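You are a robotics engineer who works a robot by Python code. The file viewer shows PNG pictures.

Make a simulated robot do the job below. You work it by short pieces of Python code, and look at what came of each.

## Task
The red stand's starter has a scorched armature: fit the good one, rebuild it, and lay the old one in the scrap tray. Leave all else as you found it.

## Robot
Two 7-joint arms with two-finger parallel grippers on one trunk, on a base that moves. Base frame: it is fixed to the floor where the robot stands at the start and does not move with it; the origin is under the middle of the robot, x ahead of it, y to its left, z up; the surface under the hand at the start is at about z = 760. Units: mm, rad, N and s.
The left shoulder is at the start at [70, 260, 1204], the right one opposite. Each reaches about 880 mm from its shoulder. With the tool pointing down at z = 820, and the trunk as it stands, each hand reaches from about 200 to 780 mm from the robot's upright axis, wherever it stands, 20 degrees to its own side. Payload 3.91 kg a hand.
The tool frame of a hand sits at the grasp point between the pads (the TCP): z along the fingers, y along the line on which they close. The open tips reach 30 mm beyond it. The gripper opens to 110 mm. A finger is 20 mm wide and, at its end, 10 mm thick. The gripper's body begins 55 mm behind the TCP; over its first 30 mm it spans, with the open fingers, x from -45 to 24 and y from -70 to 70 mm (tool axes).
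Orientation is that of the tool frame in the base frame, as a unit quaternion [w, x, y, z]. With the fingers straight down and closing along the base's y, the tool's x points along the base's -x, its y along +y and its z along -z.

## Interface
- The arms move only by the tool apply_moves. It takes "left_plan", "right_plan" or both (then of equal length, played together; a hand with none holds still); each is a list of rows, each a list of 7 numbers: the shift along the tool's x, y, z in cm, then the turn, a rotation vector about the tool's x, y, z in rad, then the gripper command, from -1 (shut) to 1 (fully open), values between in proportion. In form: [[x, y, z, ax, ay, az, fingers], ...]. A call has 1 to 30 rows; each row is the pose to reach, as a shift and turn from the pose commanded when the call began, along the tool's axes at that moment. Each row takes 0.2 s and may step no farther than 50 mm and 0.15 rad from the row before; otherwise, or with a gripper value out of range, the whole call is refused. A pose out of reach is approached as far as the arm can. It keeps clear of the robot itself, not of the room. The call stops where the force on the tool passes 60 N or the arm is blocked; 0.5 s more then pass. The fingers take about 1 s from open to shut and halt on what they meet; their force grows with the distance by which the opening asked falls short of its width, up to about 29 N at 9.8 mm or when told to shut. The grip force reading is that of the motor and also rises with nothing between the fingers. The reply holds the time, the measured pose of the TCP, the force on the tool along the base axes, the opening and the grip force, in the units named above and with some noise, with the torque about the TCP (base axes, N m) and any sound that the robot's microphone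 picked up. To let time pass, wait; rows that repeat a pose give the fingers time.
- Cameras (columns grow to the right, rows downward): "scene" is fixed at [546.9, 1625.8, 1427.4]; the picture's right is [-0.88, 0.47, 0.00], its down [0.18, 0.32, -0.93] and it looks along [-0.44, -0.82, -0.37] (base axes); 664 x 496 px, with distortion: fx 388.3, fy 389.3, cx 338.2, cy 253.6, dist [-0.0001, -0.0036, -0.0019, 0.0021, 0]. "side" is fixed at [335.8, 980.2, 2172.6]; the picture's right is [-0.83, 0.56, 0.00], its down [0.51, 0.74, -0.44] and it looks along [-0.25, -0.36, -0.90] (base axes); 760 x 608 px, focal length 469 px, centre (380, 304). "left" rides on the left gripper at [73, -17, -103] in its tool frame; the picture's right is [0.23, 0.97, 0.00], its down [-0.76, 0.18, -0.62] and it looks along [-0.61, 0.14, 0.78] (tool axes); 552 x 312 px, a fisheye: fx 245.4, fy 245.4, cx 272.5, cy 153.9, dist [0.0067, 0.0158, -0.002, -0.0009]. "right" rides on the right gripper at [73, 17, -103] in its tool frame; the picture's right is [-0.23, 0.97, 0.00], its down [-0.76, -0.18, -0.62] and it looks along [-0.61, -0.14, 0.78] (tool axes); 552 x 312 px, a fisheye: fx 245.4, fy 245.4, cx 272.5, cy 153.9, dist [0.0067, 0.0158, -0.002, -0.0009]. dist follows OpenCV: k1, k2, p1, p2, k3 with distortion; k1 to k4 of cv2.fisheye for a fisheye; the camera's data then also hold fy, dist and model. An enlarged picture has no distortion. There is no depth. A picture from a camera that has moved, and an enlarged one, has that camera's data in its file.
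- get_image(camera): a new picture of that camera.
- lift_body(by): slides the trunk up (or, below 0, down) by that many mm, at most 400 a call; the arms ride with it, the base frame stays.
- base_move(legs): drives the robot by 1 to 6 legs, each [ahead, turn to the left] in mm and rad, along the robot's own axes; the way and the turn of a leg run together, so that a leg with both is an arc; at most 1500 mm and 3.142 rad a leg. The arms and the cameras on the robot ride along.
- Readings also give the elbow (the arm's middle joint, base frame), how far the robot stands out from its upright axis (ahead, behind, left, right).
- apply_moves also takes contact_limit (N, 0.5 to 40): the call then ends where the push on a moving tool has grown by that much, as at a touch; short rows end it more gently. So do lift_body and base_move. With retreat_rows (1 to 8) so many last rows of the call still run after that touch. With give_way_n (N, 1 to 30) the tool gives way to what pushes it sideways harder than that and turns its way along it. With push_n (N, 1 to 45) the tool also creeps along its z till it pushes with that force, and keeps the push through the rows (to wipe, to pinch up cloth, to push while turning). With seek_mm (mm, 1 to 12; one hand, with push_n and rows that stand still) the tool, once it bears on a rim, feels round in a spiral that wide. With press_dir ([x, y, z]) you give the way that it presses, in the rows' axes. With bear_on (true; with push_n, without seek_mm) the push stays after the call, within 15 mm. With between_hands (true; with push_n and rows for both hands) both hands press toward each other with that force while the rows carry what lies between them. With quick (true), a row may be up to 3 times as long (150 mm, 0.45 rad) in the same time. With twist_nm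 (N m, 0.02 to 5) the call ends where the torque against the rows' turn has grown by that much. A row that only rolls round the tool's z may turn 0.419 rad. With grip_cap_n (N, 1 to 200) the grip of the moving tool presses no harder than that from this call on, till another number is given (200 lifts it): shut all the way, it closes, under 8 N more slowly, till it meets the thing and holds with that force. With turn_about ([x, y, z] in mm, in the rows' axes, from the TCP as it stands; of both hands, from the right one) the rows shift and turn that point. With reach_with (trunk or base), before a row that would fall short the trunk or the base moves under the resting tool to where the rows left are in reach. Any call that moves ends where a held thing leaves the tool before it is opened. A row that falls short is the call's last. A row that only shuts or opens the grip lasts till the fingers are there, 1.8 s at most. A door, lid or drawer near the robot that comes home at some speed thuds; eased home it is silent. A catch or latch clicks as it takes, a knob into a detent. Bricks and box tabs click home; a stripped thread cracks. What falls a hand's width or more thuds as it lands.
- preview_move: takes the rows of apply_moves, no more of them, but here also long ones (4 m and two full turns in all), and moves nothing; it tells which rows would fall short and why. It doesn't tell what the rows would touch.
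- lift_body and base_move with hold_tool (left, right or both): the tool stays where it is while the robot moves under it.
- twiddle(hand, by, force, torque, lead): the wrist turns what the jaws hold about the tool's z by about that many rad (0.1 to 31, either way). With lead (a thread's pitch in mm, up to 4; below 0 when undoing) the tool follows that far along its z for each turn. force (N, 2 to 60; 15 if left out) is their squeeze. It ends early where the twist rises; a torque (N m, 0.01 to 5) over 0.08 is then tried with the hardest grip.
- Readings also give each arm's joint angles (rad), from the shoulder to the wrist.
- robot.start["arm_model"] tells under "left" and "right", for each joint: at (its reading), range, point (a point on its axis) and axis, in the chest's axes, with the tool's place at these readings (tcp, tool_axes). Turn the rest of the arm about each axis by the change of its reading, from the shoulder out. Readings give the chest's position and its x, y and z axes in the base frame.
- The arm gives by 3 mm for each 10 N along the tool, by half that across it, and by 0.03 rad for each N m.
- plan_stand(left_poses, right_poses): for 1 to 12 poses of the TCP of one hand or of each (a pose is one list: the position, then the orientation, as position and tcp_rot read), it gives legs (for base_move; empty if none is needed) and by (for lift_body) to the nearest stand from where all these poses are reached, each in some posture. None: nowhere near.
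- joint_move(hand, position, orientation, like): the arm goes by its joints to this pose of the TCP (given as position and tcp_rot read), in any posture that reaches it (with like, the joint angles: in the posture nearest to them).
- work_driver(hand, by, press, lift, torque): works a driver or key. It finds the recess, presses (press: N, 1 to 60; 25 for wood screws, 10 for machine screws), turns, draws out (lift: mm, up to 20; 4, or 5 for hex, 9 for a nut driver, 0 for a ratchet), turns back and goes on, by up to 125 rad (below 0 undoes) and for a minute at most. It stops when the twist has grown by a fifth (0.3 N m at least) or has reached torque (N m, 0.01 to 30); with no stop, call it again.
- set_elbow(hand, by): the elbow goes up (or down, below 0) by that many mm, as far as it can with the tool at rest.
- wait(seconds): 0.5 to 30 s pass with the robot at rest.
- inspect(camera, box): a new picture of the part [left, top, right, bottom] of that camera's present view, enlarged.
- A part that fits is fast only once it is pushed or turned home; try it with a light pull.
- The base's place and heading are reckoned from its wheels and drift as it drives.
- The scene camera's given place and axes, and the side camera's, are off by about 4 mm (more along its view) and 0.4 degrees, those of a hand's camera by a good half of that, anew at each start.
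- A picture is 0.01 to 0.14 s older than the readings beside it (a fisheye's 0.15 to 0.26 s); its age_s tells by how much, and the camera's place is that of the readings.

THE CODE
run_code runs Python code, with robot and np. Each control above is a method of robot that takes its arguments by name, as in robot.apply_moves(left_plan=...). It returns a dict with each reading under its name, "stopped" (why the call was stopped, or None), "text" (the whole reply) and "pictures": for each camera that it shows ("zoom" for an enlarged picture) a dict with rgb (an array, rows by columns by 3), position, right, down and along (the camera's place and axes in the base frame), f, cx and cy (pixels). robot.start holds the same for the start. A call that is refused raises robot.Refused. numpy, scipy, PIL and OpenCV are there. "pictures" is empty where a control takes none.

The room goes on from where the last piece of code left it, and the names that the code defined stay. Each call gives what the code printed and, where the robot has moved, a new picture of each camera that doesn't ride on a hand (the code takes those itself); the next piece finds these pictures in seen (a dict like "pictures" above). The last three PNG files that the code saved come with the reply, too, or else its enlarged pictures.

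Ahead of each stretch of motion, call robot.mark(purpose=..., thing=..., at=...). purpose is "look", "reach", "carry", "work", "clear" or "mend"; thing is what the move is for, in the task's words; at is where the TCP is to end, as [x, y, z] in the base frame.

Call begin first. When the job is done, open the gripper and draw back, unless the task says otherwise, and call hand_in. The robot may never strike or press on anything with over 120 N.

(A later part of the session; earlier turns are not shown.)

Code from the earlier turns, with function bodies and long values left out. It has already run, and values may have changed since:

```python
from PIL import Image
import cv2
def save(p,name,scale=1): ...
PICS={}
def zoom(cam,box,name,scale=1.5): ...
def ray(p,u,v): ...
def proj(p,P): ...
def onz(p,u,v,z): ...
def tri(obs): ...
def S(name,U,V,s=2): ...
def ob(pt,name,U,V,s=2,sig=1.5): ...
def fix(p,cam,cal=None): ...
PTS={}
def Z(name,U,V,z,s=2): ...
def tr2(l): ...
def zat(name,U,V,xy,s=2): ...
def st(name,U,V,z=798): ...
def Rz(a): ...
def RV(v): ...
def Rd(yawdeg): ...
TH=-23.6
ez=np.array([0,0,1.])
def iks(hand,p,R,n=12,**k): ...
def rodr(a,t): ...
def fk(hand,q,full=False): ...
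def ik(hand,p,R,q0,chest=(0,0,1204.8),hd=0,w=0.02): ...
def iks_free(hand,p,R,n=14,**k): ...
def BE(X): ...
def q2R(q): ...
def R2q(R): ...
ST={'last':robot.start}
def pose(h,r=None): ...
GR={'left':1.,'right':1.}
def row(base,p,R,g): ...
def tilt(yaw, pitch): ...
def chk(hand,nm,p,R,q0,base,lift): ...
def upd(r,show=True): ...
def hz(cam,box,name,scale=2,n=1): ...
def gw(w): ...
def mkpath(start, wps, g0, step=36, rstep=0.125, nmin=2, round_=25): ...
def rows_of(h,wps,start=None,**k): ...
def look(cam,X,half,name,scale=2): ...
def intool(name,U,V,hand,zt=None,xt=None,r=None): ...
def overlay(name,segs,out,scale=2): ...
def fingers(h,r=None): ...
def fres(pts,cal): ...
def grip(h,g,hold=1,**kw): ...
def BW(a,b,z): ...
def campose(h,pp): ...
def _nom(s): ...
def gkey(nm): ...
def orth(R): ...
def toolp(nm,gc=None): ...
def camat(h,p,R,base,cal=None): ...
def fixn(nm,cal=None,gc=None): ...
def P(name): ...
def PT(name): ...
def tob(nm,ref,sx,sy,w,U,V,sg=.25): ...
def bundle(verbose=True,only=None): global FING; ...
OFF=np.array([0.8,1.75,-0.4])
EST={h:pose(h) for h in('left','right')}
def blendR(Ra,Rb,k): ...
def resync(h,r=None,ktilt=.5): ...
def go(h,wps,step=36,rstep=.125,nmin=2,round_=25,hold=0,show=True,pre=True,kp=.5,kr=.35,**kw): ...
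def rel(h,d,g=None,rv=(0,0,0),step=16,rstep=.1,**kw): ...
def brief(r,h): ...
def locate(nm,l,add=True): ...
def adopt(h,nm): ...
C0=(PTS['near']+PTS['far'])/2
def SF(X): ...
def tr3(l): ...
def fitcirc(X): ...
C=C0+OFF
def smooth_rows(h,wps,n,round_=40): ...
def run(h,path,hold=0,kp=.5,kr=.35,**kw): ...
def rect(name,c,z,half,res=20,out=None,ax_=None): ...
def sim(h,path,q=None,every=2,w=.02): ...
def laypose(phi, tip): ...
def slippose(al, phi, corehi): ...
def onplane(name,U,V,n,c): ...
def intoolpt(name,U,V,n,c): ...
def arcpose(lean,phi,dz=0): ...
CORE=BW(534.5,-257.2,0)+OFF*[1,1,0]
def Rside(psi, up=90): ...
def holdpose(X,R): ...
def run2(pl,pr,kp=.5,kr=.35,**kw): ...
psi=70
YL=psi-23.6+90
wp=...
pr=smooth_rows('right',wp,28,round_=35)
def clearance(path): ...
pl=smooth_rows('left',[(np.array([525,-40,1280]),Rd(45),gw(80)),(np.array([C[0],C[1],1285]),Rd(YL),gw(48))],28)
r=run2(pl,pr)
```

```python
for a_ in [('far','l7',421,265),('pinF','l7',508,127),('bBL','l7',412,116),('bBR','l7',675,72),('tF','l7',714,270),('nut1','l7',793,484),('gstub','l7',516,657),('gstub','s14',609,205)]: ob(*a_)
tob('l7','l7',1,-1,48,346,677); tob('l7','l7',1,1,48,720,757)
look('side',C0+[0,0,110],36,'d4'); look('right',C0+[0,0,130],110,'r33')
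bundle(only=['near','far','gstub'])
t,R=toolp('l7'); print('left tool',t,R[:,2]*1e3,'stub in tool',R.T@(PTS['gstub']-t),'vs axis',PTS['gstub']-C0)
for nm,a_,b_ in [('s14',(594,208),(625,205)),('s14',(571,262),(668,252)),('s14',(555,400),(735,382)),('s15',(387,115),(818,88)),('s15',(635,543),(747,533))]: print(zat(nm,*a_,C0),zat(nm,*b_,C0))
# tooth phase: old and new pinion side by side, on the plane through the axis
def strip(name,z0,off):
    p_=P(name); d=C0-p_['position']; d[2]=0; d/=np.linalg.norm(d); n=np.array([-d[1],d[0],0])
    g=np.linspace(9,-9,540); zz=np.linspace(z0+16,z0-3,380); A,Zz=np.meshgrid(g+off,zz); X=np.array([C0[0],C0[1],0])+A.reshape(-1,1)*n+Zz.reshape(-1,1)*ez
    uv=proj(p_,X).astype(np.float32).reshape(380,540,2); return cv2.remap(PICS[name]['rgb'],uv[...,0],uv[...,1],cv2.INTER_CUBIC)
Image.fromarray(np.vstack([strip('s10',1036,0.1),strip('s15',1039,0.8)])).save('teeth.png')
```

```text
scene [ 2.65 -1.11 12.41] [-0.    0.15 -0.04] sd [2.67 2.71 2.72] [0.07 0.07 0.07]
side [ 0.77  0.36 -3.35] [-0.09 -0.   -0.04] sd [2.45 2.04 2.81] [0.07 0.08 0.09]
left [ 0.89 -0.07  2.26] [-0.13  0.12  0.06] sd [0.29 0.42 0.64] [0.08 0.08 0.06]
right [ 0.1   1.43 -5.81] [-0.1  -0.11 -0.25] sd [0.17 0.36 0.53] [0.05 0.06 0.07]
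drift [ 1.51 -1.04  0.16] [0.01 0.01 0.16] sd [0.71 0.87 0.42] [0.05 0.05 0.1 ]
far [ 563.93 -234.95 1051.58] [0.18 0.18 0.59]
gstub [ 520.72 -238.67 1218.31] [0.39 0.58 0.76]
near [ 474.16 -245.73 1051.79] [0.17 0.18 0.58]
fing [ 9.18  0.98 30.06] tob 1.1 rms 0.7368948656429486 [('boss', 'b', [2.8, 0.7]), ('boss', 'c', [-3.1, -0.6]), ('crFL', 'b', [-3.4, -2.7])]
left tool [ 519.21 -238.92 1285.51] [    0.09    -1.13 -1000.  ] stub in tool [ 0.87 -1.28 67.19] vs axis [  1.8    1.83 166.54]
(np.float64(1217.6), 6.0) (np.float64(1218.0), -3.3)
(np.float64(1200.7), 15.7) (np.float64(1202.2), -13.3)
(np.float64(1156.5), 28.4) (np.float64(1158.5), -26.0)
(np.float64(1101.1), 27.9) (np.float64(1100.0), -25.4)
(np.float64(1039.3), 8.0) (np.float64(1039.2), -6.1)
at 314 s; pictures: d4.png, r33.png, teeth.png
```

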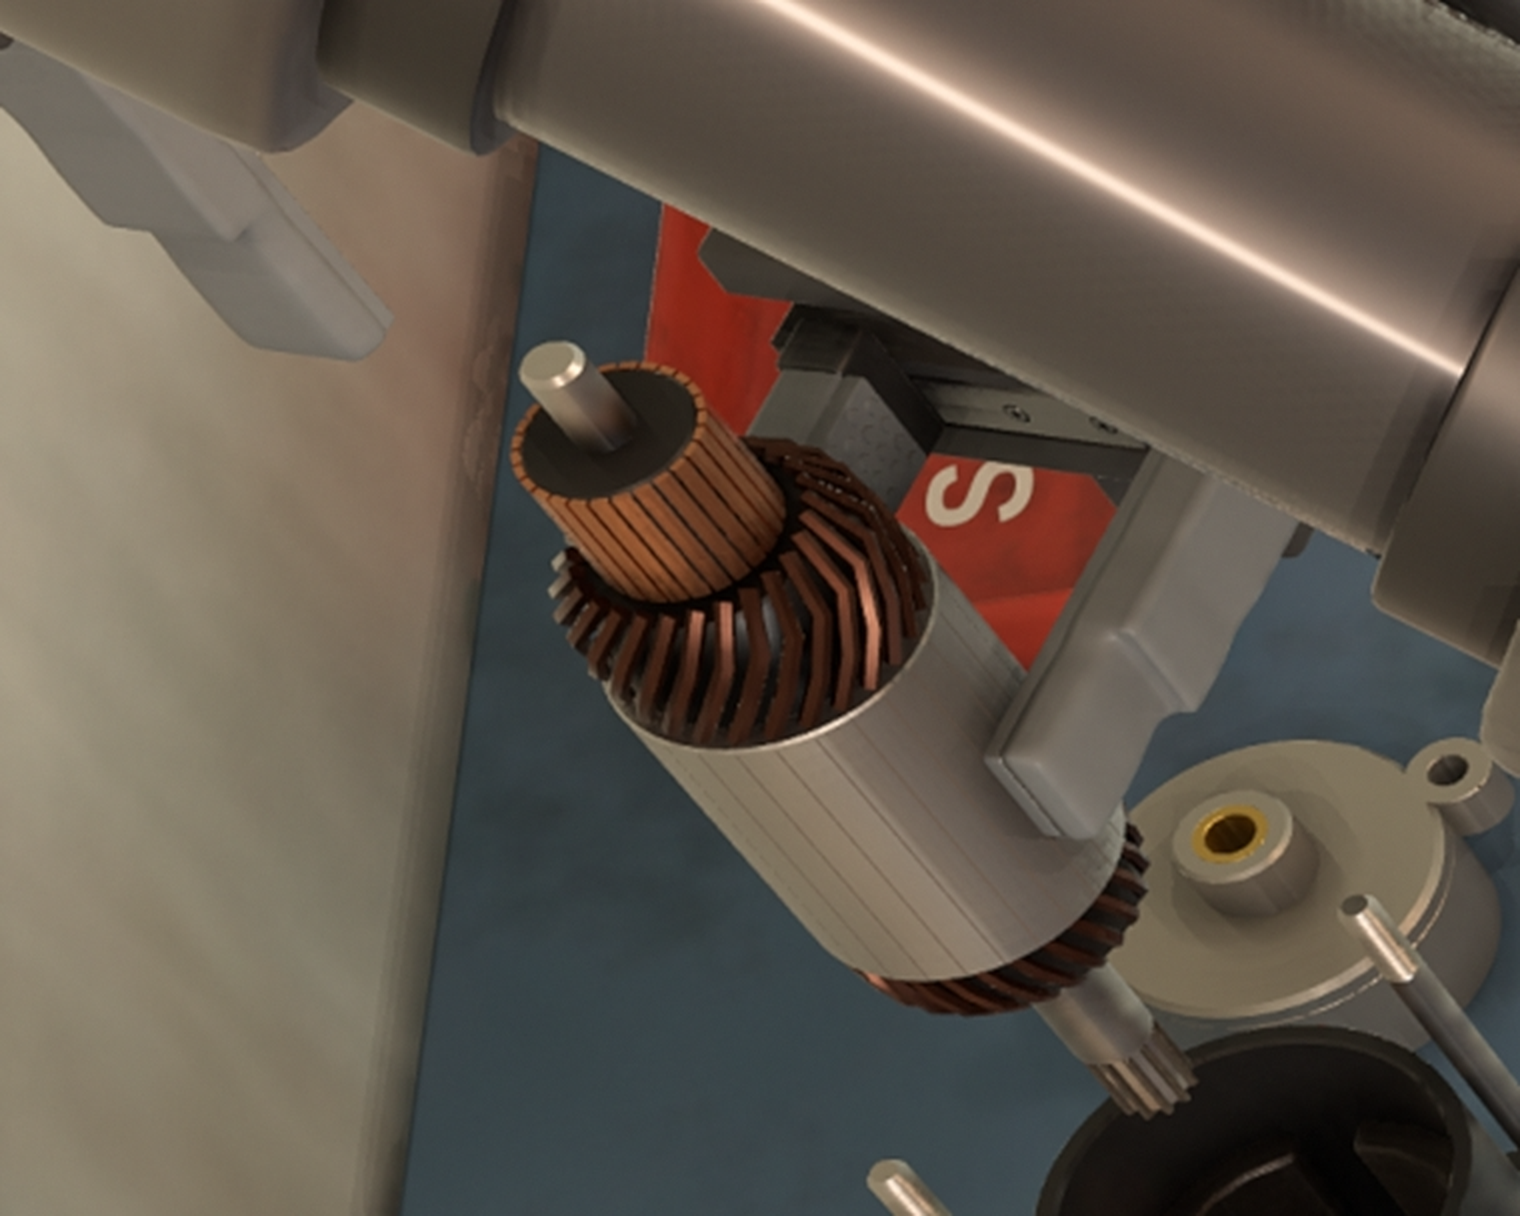

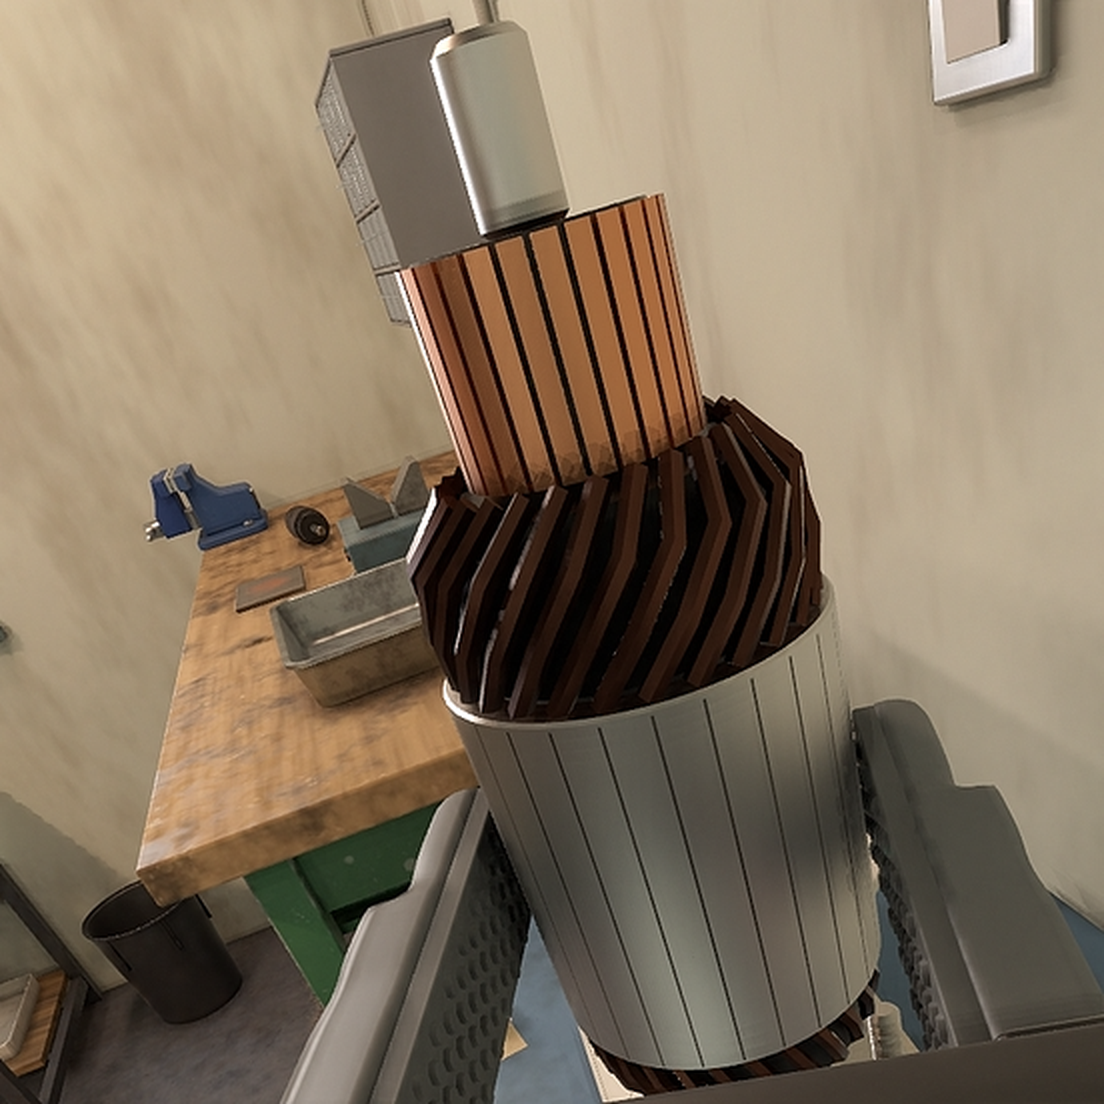

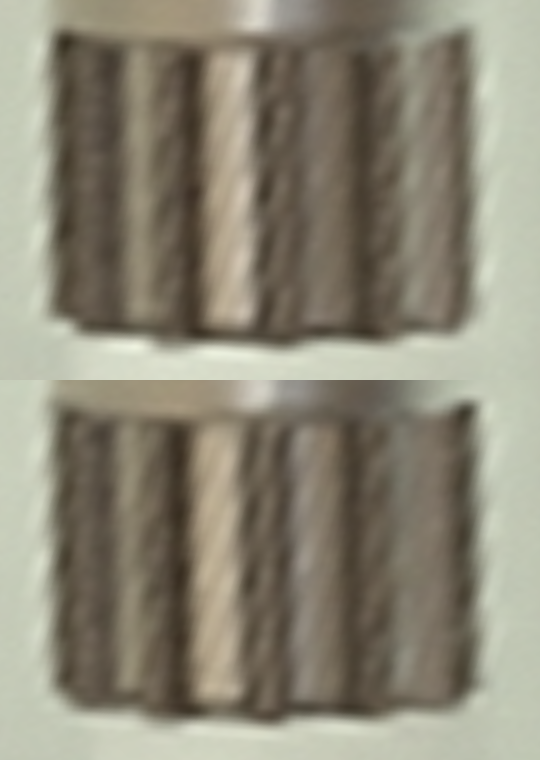

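```python
for a_ in [('gstub','d4',552,361),('near','d4',1355,906),('far','d4',887,1170),('capB','d4',1231,832),('capE2','d4',1446,770)]: ob(*a_)
bundle(only=['near','far','gstub'])
t,R=toolp('l7'); d=R.T@(PTS['gstub']-t); print('stub in tool',d,'vs axis',PTS['gstub']-C0)
adopt('left','l7')
robot.mark(purpose='reach',thing="the good armature's commutator",at=list(PTS['gstub']+OFF-[0,0,3]))
r=go('left',[(PTS['gstub']+OFF-[0,0,3],Rd(YL),gw(42))],step=18)
brief(r,'right')
look('left',PTS['gstub']+[0,0,-40],110,'l8'); look('right',C0+[0,0,140],90,'r34'); look('scene',C0+[0,0,140],14,'s8')
```

```text
scene [ 3.12 -0.88 11.42] [-0.    0.15 -0.04] sd [2.65 2.57 2.66] [0.07 0.07 0.07]
side [ 2.18  1.06 -1.46] [-0.08 -0.06 -0.02] sd [2.19 1.8  2.36] [0.06 0.07 0.08]
left [ 0.97 -0.06  2.35] [-0.12  0.09  0.05] sd [0.28 0.42 0.63] [0.08 0.08 0.06]
right [ 0.1   1.46 -5.72] [-0.09 -0.11 -0.26] sd [0.17 0.36 0.52] [0.05 0.06 0.07]
drift [ 1.33 -1.23  0.15] [0.   0.   0.21] sd [0.7  0.86 0.42] [0.05 0.05 0.09]
far [ 563.92 -234.93 1051.62] [0.18 0.18 0.58]
gstub [ 520.53 -239.22 1218.77] [0.31 0.5  0.69]
near [ 474.22 -245.7  1051.81] [0.17 0.18 0.57]
fing [ 9.15  0.97 30.06] tob 1.2 rms 0.7514451537278631 [('boss', 'b', [2.7, 0.6]), ('boss', 'c', [-3.1, -0.7]), ('near', 'd', [-3.5, -2.1]), ('crFL', 'b', [-3.3, -2.7])]
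stub in tool [ 0.98 -1.16 66.83] vs axis [  1.6    1.28 167.  ]
est-pic [ 0.67  0.81 -0.75] [ 0.67 -1.14  3.16]
left [ 520.5 -239.1 1215. ] z [0.0, -0.004, -1.0] yaw 136.5 F [-0.1, -1.0, -0.3] T [0.04, 0.0, -0.02] w 41.9 gf 0.1 q [2.18, -0.17, -1.99, 1.58, -1.03, 0.59, -0.13] t 315.4
right [ 504.1 -255.7 1129.4] z [0.694, 0.72, -0.007] yaw -145.7 F [0.4, -0.1, -9.4] T [-0.18, 0.13, -0.03] w 53.7 gf 28.9 q [0.92, 0.9, -1.56, 2.13, 0.2, 0.04, -2.17] t 315.4
at 315 s; pictures: scene, side, l8.png, r34.png, s8.png
```

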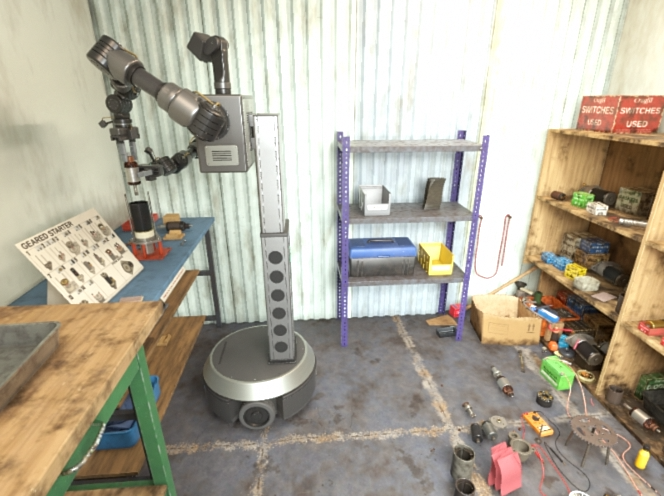

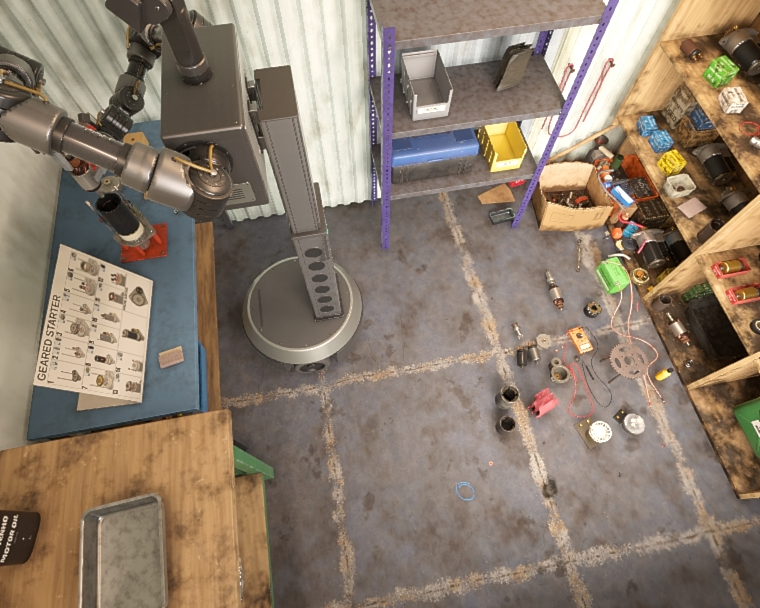

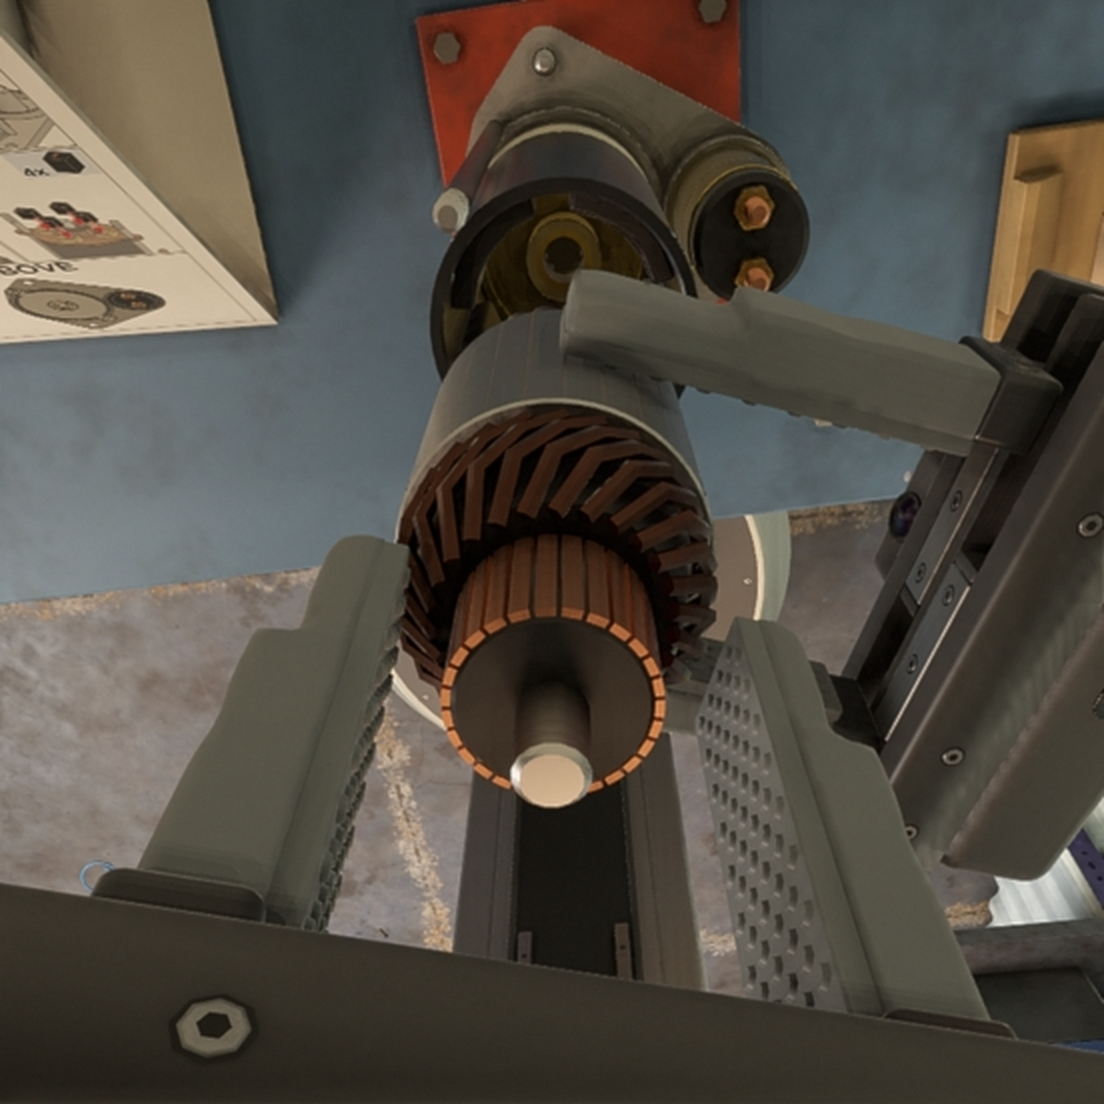

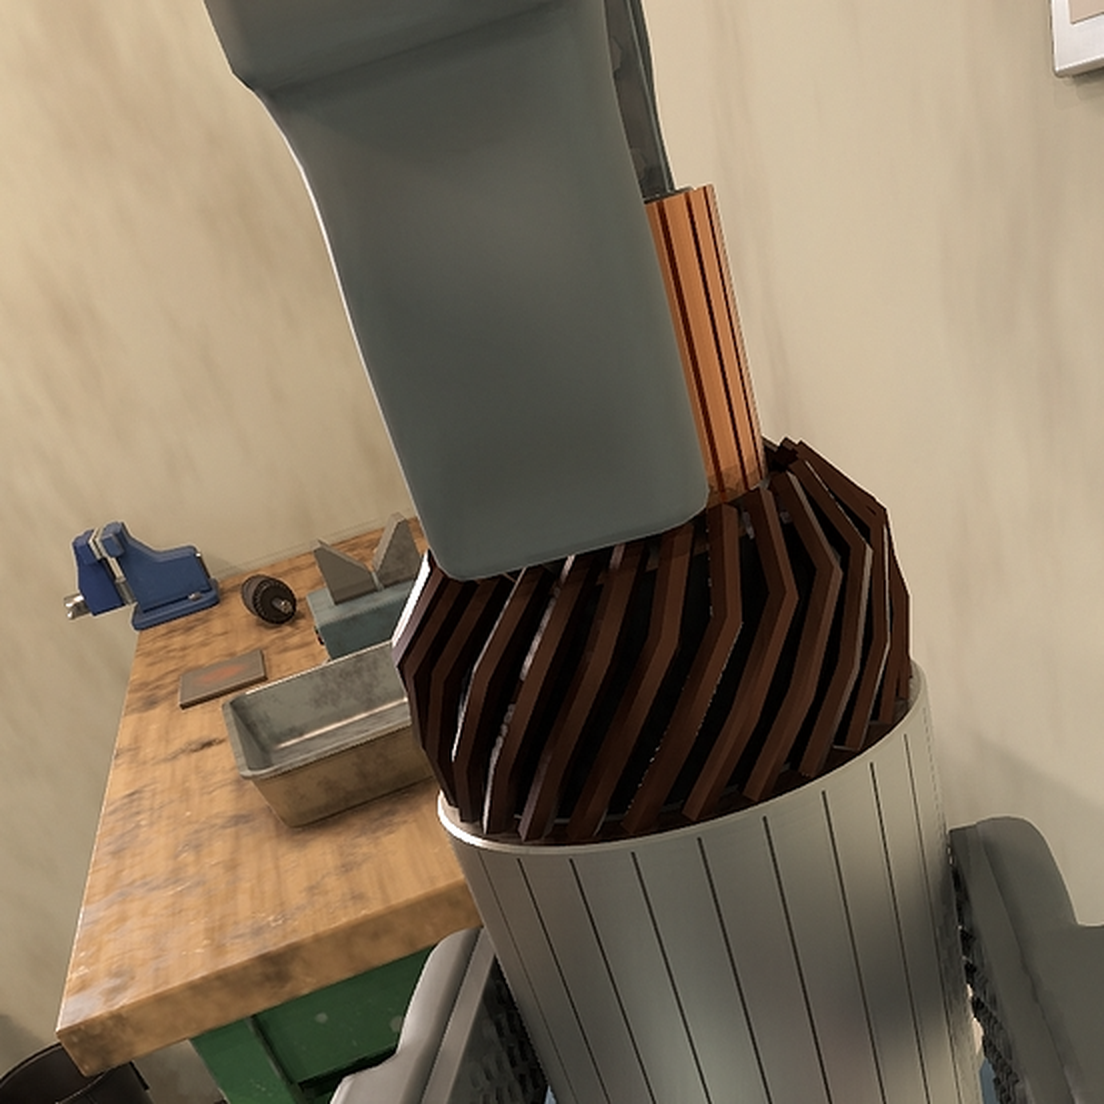

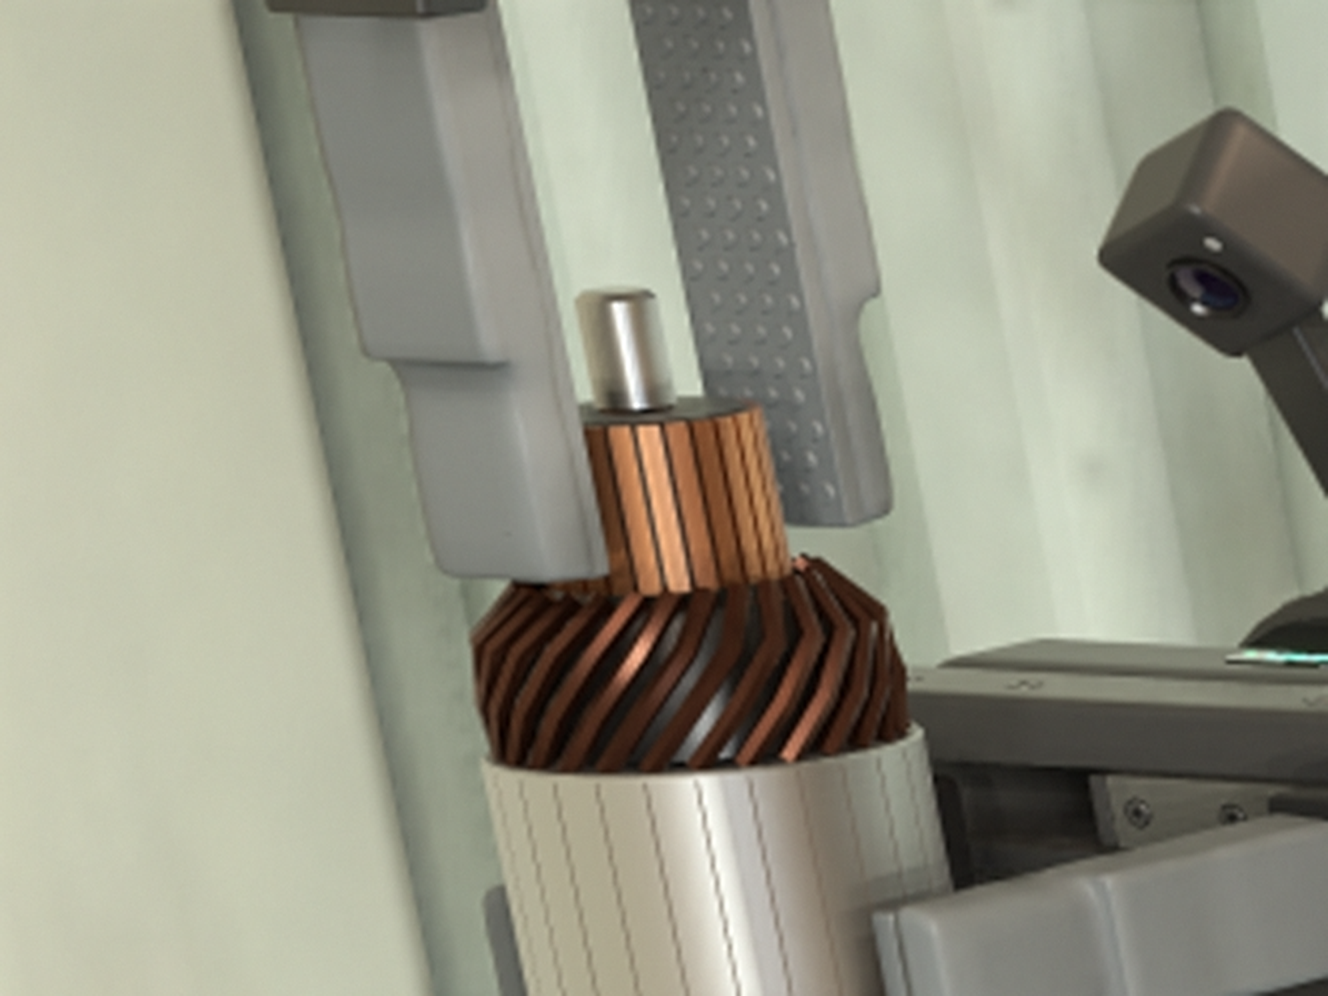

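```python
t,R=locate('l8',[('gstub',551,778),('far',449,215),('pinF',544,61),('bBL',446,47),('tF',757,213)])
tob('l8','l8',1,-1,41.9,407,545); tob('l8','l8',1,1,41.9,738,618)
d=R.T@(PTS['gstub']-t); print('stub in tool',d); adopt('left','l8')
assert np.abs(d[:2]).max()<1.3
r=grip('left',-1); brief(r,'right')
assert 28<r['left_grip_width']<31 and r['left_gripper_force']>25
robot.mark(purpose='clear',thing='the good armature (right hand)',at=list(EST['right'][0]-EST['right'][1][:,2]*70))
r=grip('right',gw(72)); brief(r,'left')
assert r['left_ft_force'][2]<-7
r=rel('right',[0,0,-70],gw(74),step=24); brief(r,'left'); print('elbow',BE(np.array(r['right_elbow'])))
look('left',PTS['gstub']+[0,0,-80],100,'l9'); look('scene',C0+[0,0,-5],11,'s16'); look('side',C0+[0,0,80],40,'d5')
```

```text
l8 corr [ 1.23 -0.92 -1.38] [3.33 0.28 2.17] res 2.1 tool [ 519.48 -239.33 1213.72] [-0.0018, -0.0019, -1.0]
stub in tool [ 0.68 -0.79 -5.05]
est-pic [1.43 1.05 1.46] [ 0.38 -1.95 -1.79]
left [ 521.  -238.6 1214.9] z [-0.001, -0.004, -1.0] yaw 136.5 F [0.3, 0.3, 0.1] T [0.02, 0.04, -0.01] w 29.7 gf 29.0 q [2.18, -0.17, -1.99, 1.58, -1.03, 0.59, -0.13] t 315.9
right [ 504.1 -255.8 1129.3] z [0.693, 0.721, -0.004] yaw -156.9 F [-0.7, 0.0, -9.0] T [-0.17, 0.16, 0.05] w 53.7 gf 29.6 q [0.92, 0.9, -1.56, 2.13, 0.2, 0.04, -2.17] t 315.9
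right [ 503.5 -255.4 1130.8] z [0.694, 0.72, 0.003] yaw 94.6 F [-0.2, 0.8, 0.3] T [-0.02, 0.01, 0.02] w 71.5 gf 0.1 q [0.92, 0.9, -1.56, 2.12, 0.21, 0.05, -2.17] t 317.0
left [ 519.9 -238.4 1213.4] z [-0.001, -0.004, -1.0] yaw 136.5 F [0.8, -0.1, -2.7] T [0.01, 0.0, 0.01] w 29.7 gf 29.2 q [2.17, -0.17, -1.99, 1.58, -1.03, 0.58, -0.13] t 317.0
Traceback (most recent call last):
  File "code63", line 10, in <module>
    assert r['left_ft_force'][2]<-7
           ^^^^^^^^^^^^^^^^^^^^^^^^
AssertionError
at 317 s; pictures: scene, side
```

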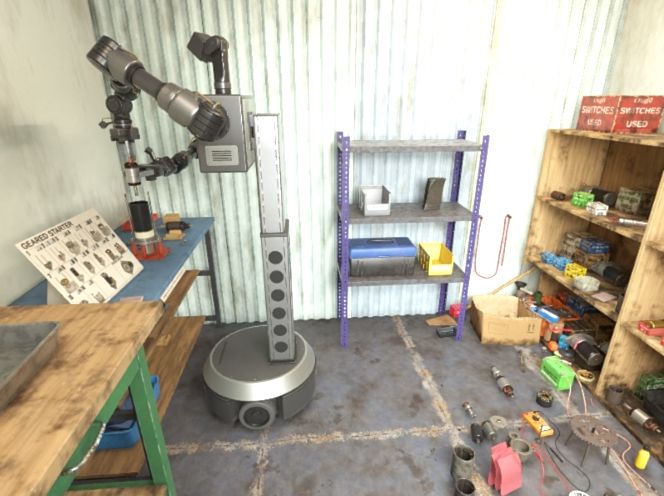

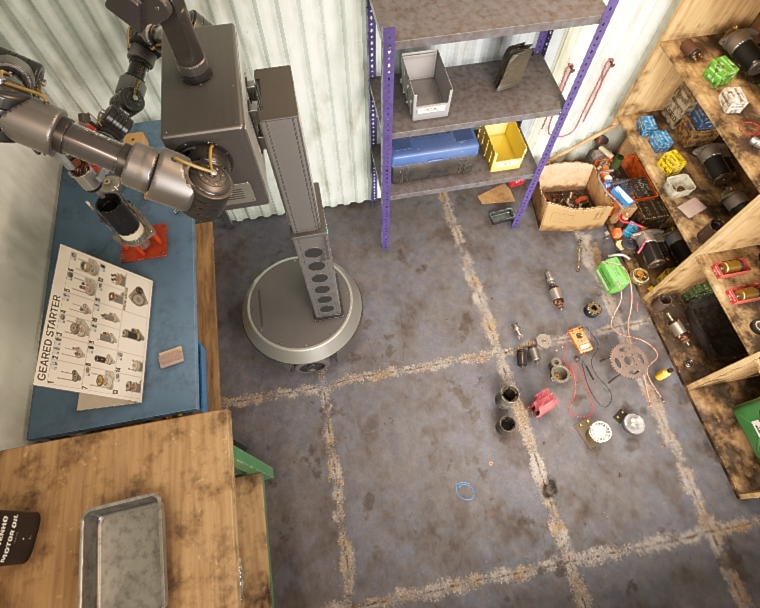

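```python
r=robot.wait(seconds=0.5); ST['last']=r; brief(r,'left'); brief(r,'right')
look('left',PTS['gstub']+[0,0,-40],110,'l9'); look('scene',C0+[0,0,70],40,'s8')
```

```text
left [ 520.1 -238.4 1213.4] z [-0.001, -0.004, -1.0] yaw 136.5 F [0.5, -0.4, -3.0] T [0.01, -0.03, 0.0] w 29.7 gf 29.0 q [2.17, -0.17, -1.99, 1.58, -1.03, 0.58, -0.13] t 317.5
right [ 503.5 -255.4 1130.6] z [0.69, 0.724, 0.002] yaw 113.2 F [0.2, -0.2, -0.5] T [0.02, -0.01, 0.03] w 71.5 gf 0.1 q [0.92, 0.9, -1.56, 2.12, 0.21, 0.05, -2.17] t 317.5
at 317 s; pictures: scene, side, l9.png, s8.png
```

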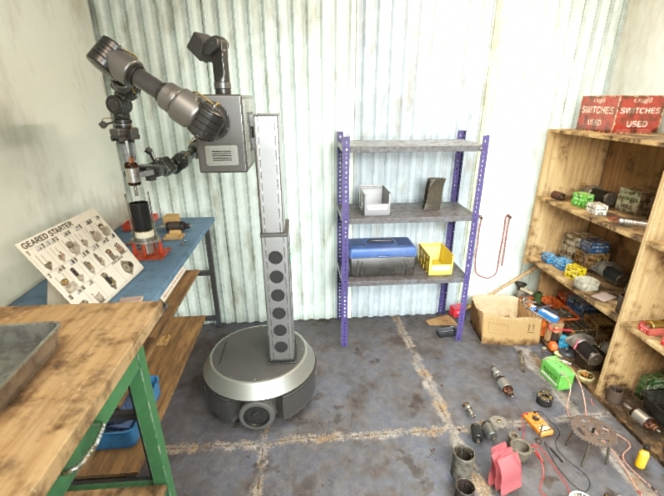

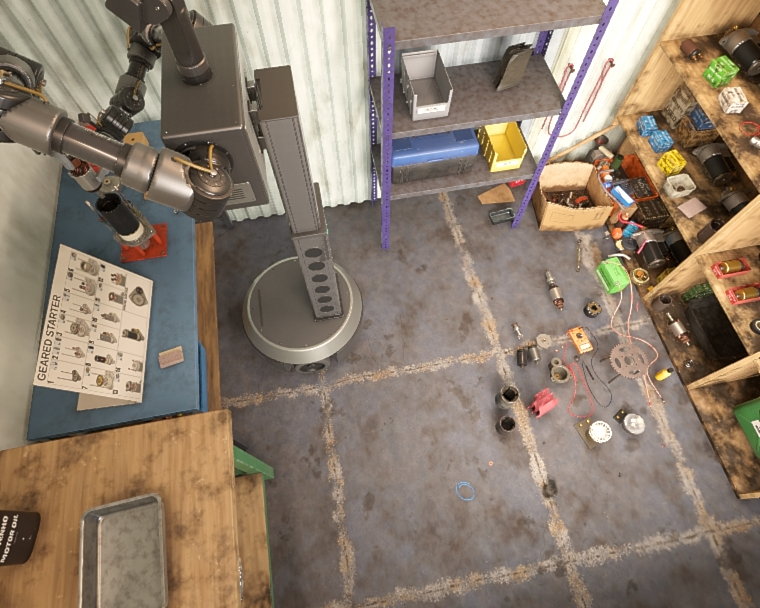

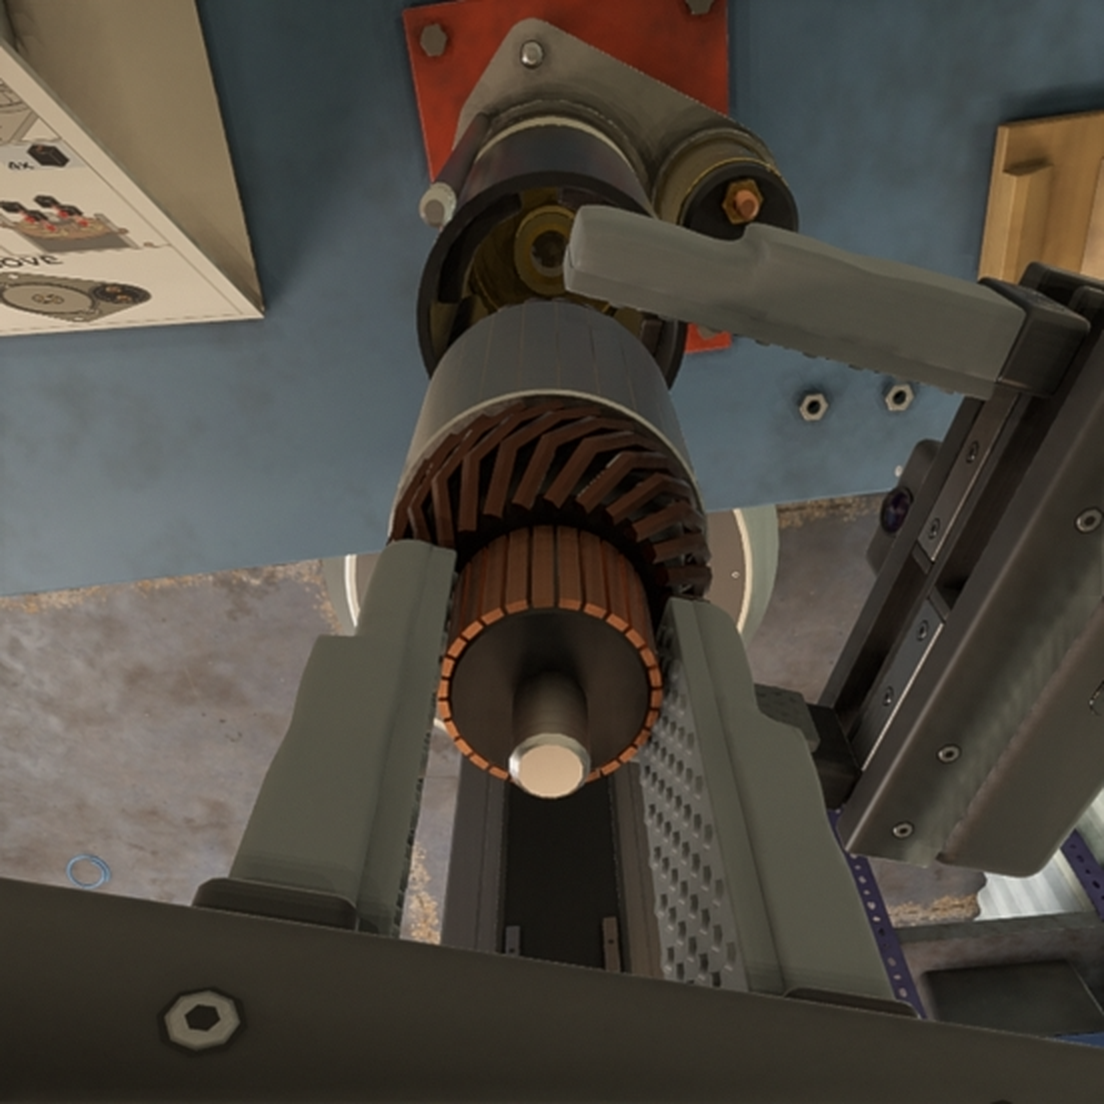

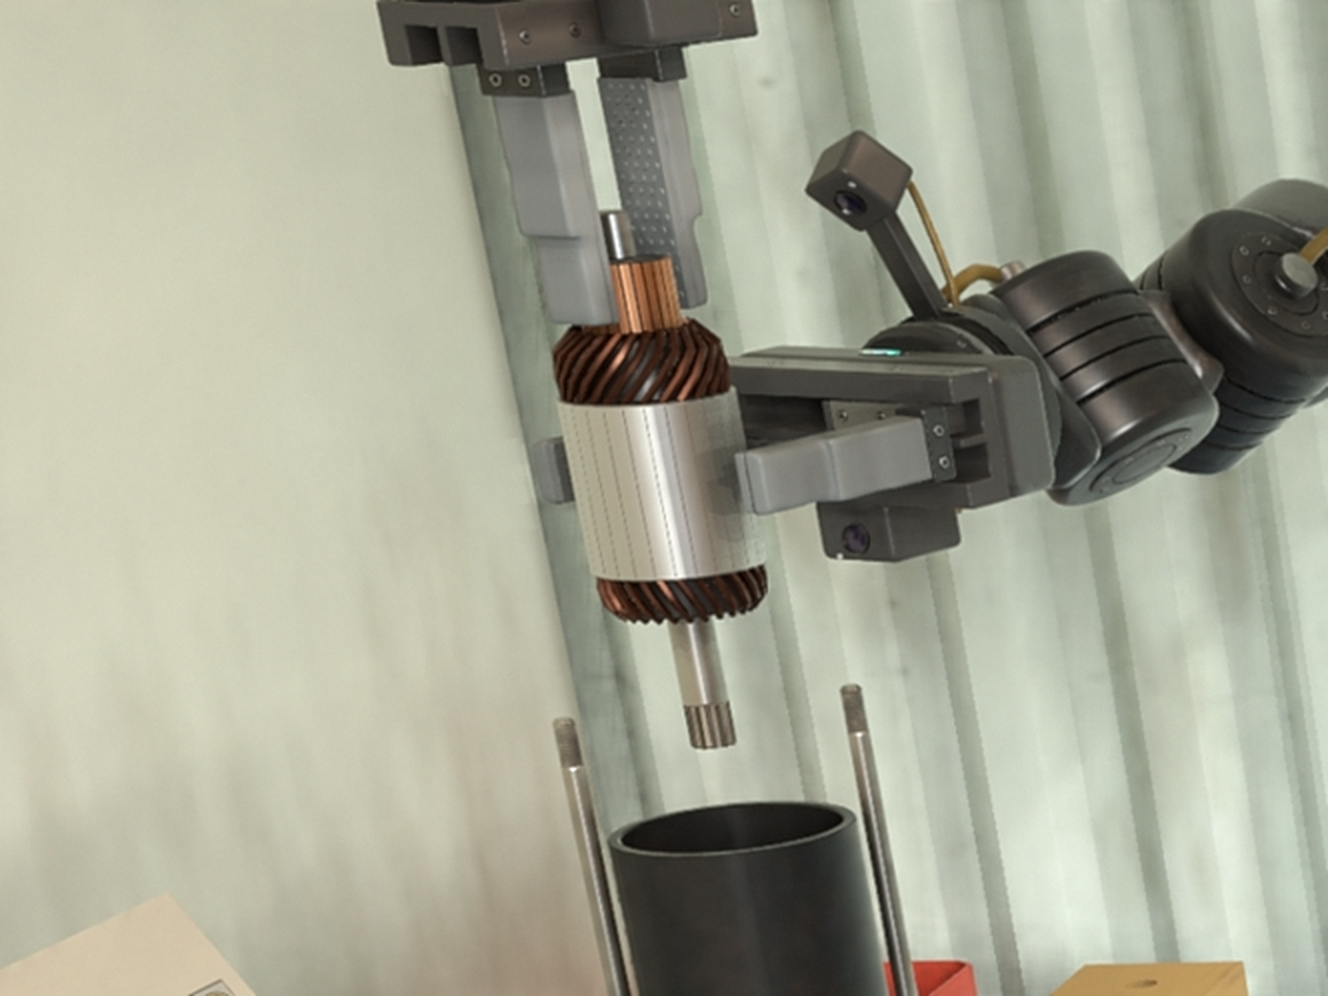

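```python
resync('right')
r=rel('right',[0,0,-62],gw(76),step=24); brief(r,'left'); print('elbow',BE(np.array(r['right_elbow'])))
look('right',C0+[0,0,30],120,'r35'); look('scene',C0+[0,0,-5],11,'s16'); look('side',C0+[0,0,70],42,'d5')
```

```text
right [ 460.7 -301.2 1129.1] z [0.693, 0.721, 0.002] yaw 113.0 F [0.0, -0.4, 0.2] T [0.0, 0.01, -0.01] w 75.7 gf 0.1 q [0.88, 1.07, -1.56, 2.17, 0.22, 0.18, -2.18] t 318.6
left [ 520.1 -238.4 1213.4] z [-0.001, -0.004, -1.0] yaw 136.5 F [-0.1, 0.6, -2.9] T [0.0, -0.02, -0.01] w 29.7 gf 29.2 q [2.17, -0.17, -1.99, 1.58, -1.03, 0.58, -0.13] t 318.6
elbow [ 338.77 -532.62 1221.7 ]
at 319 s; pictures: scene, side, r35.png, s16.png, d5.png
```

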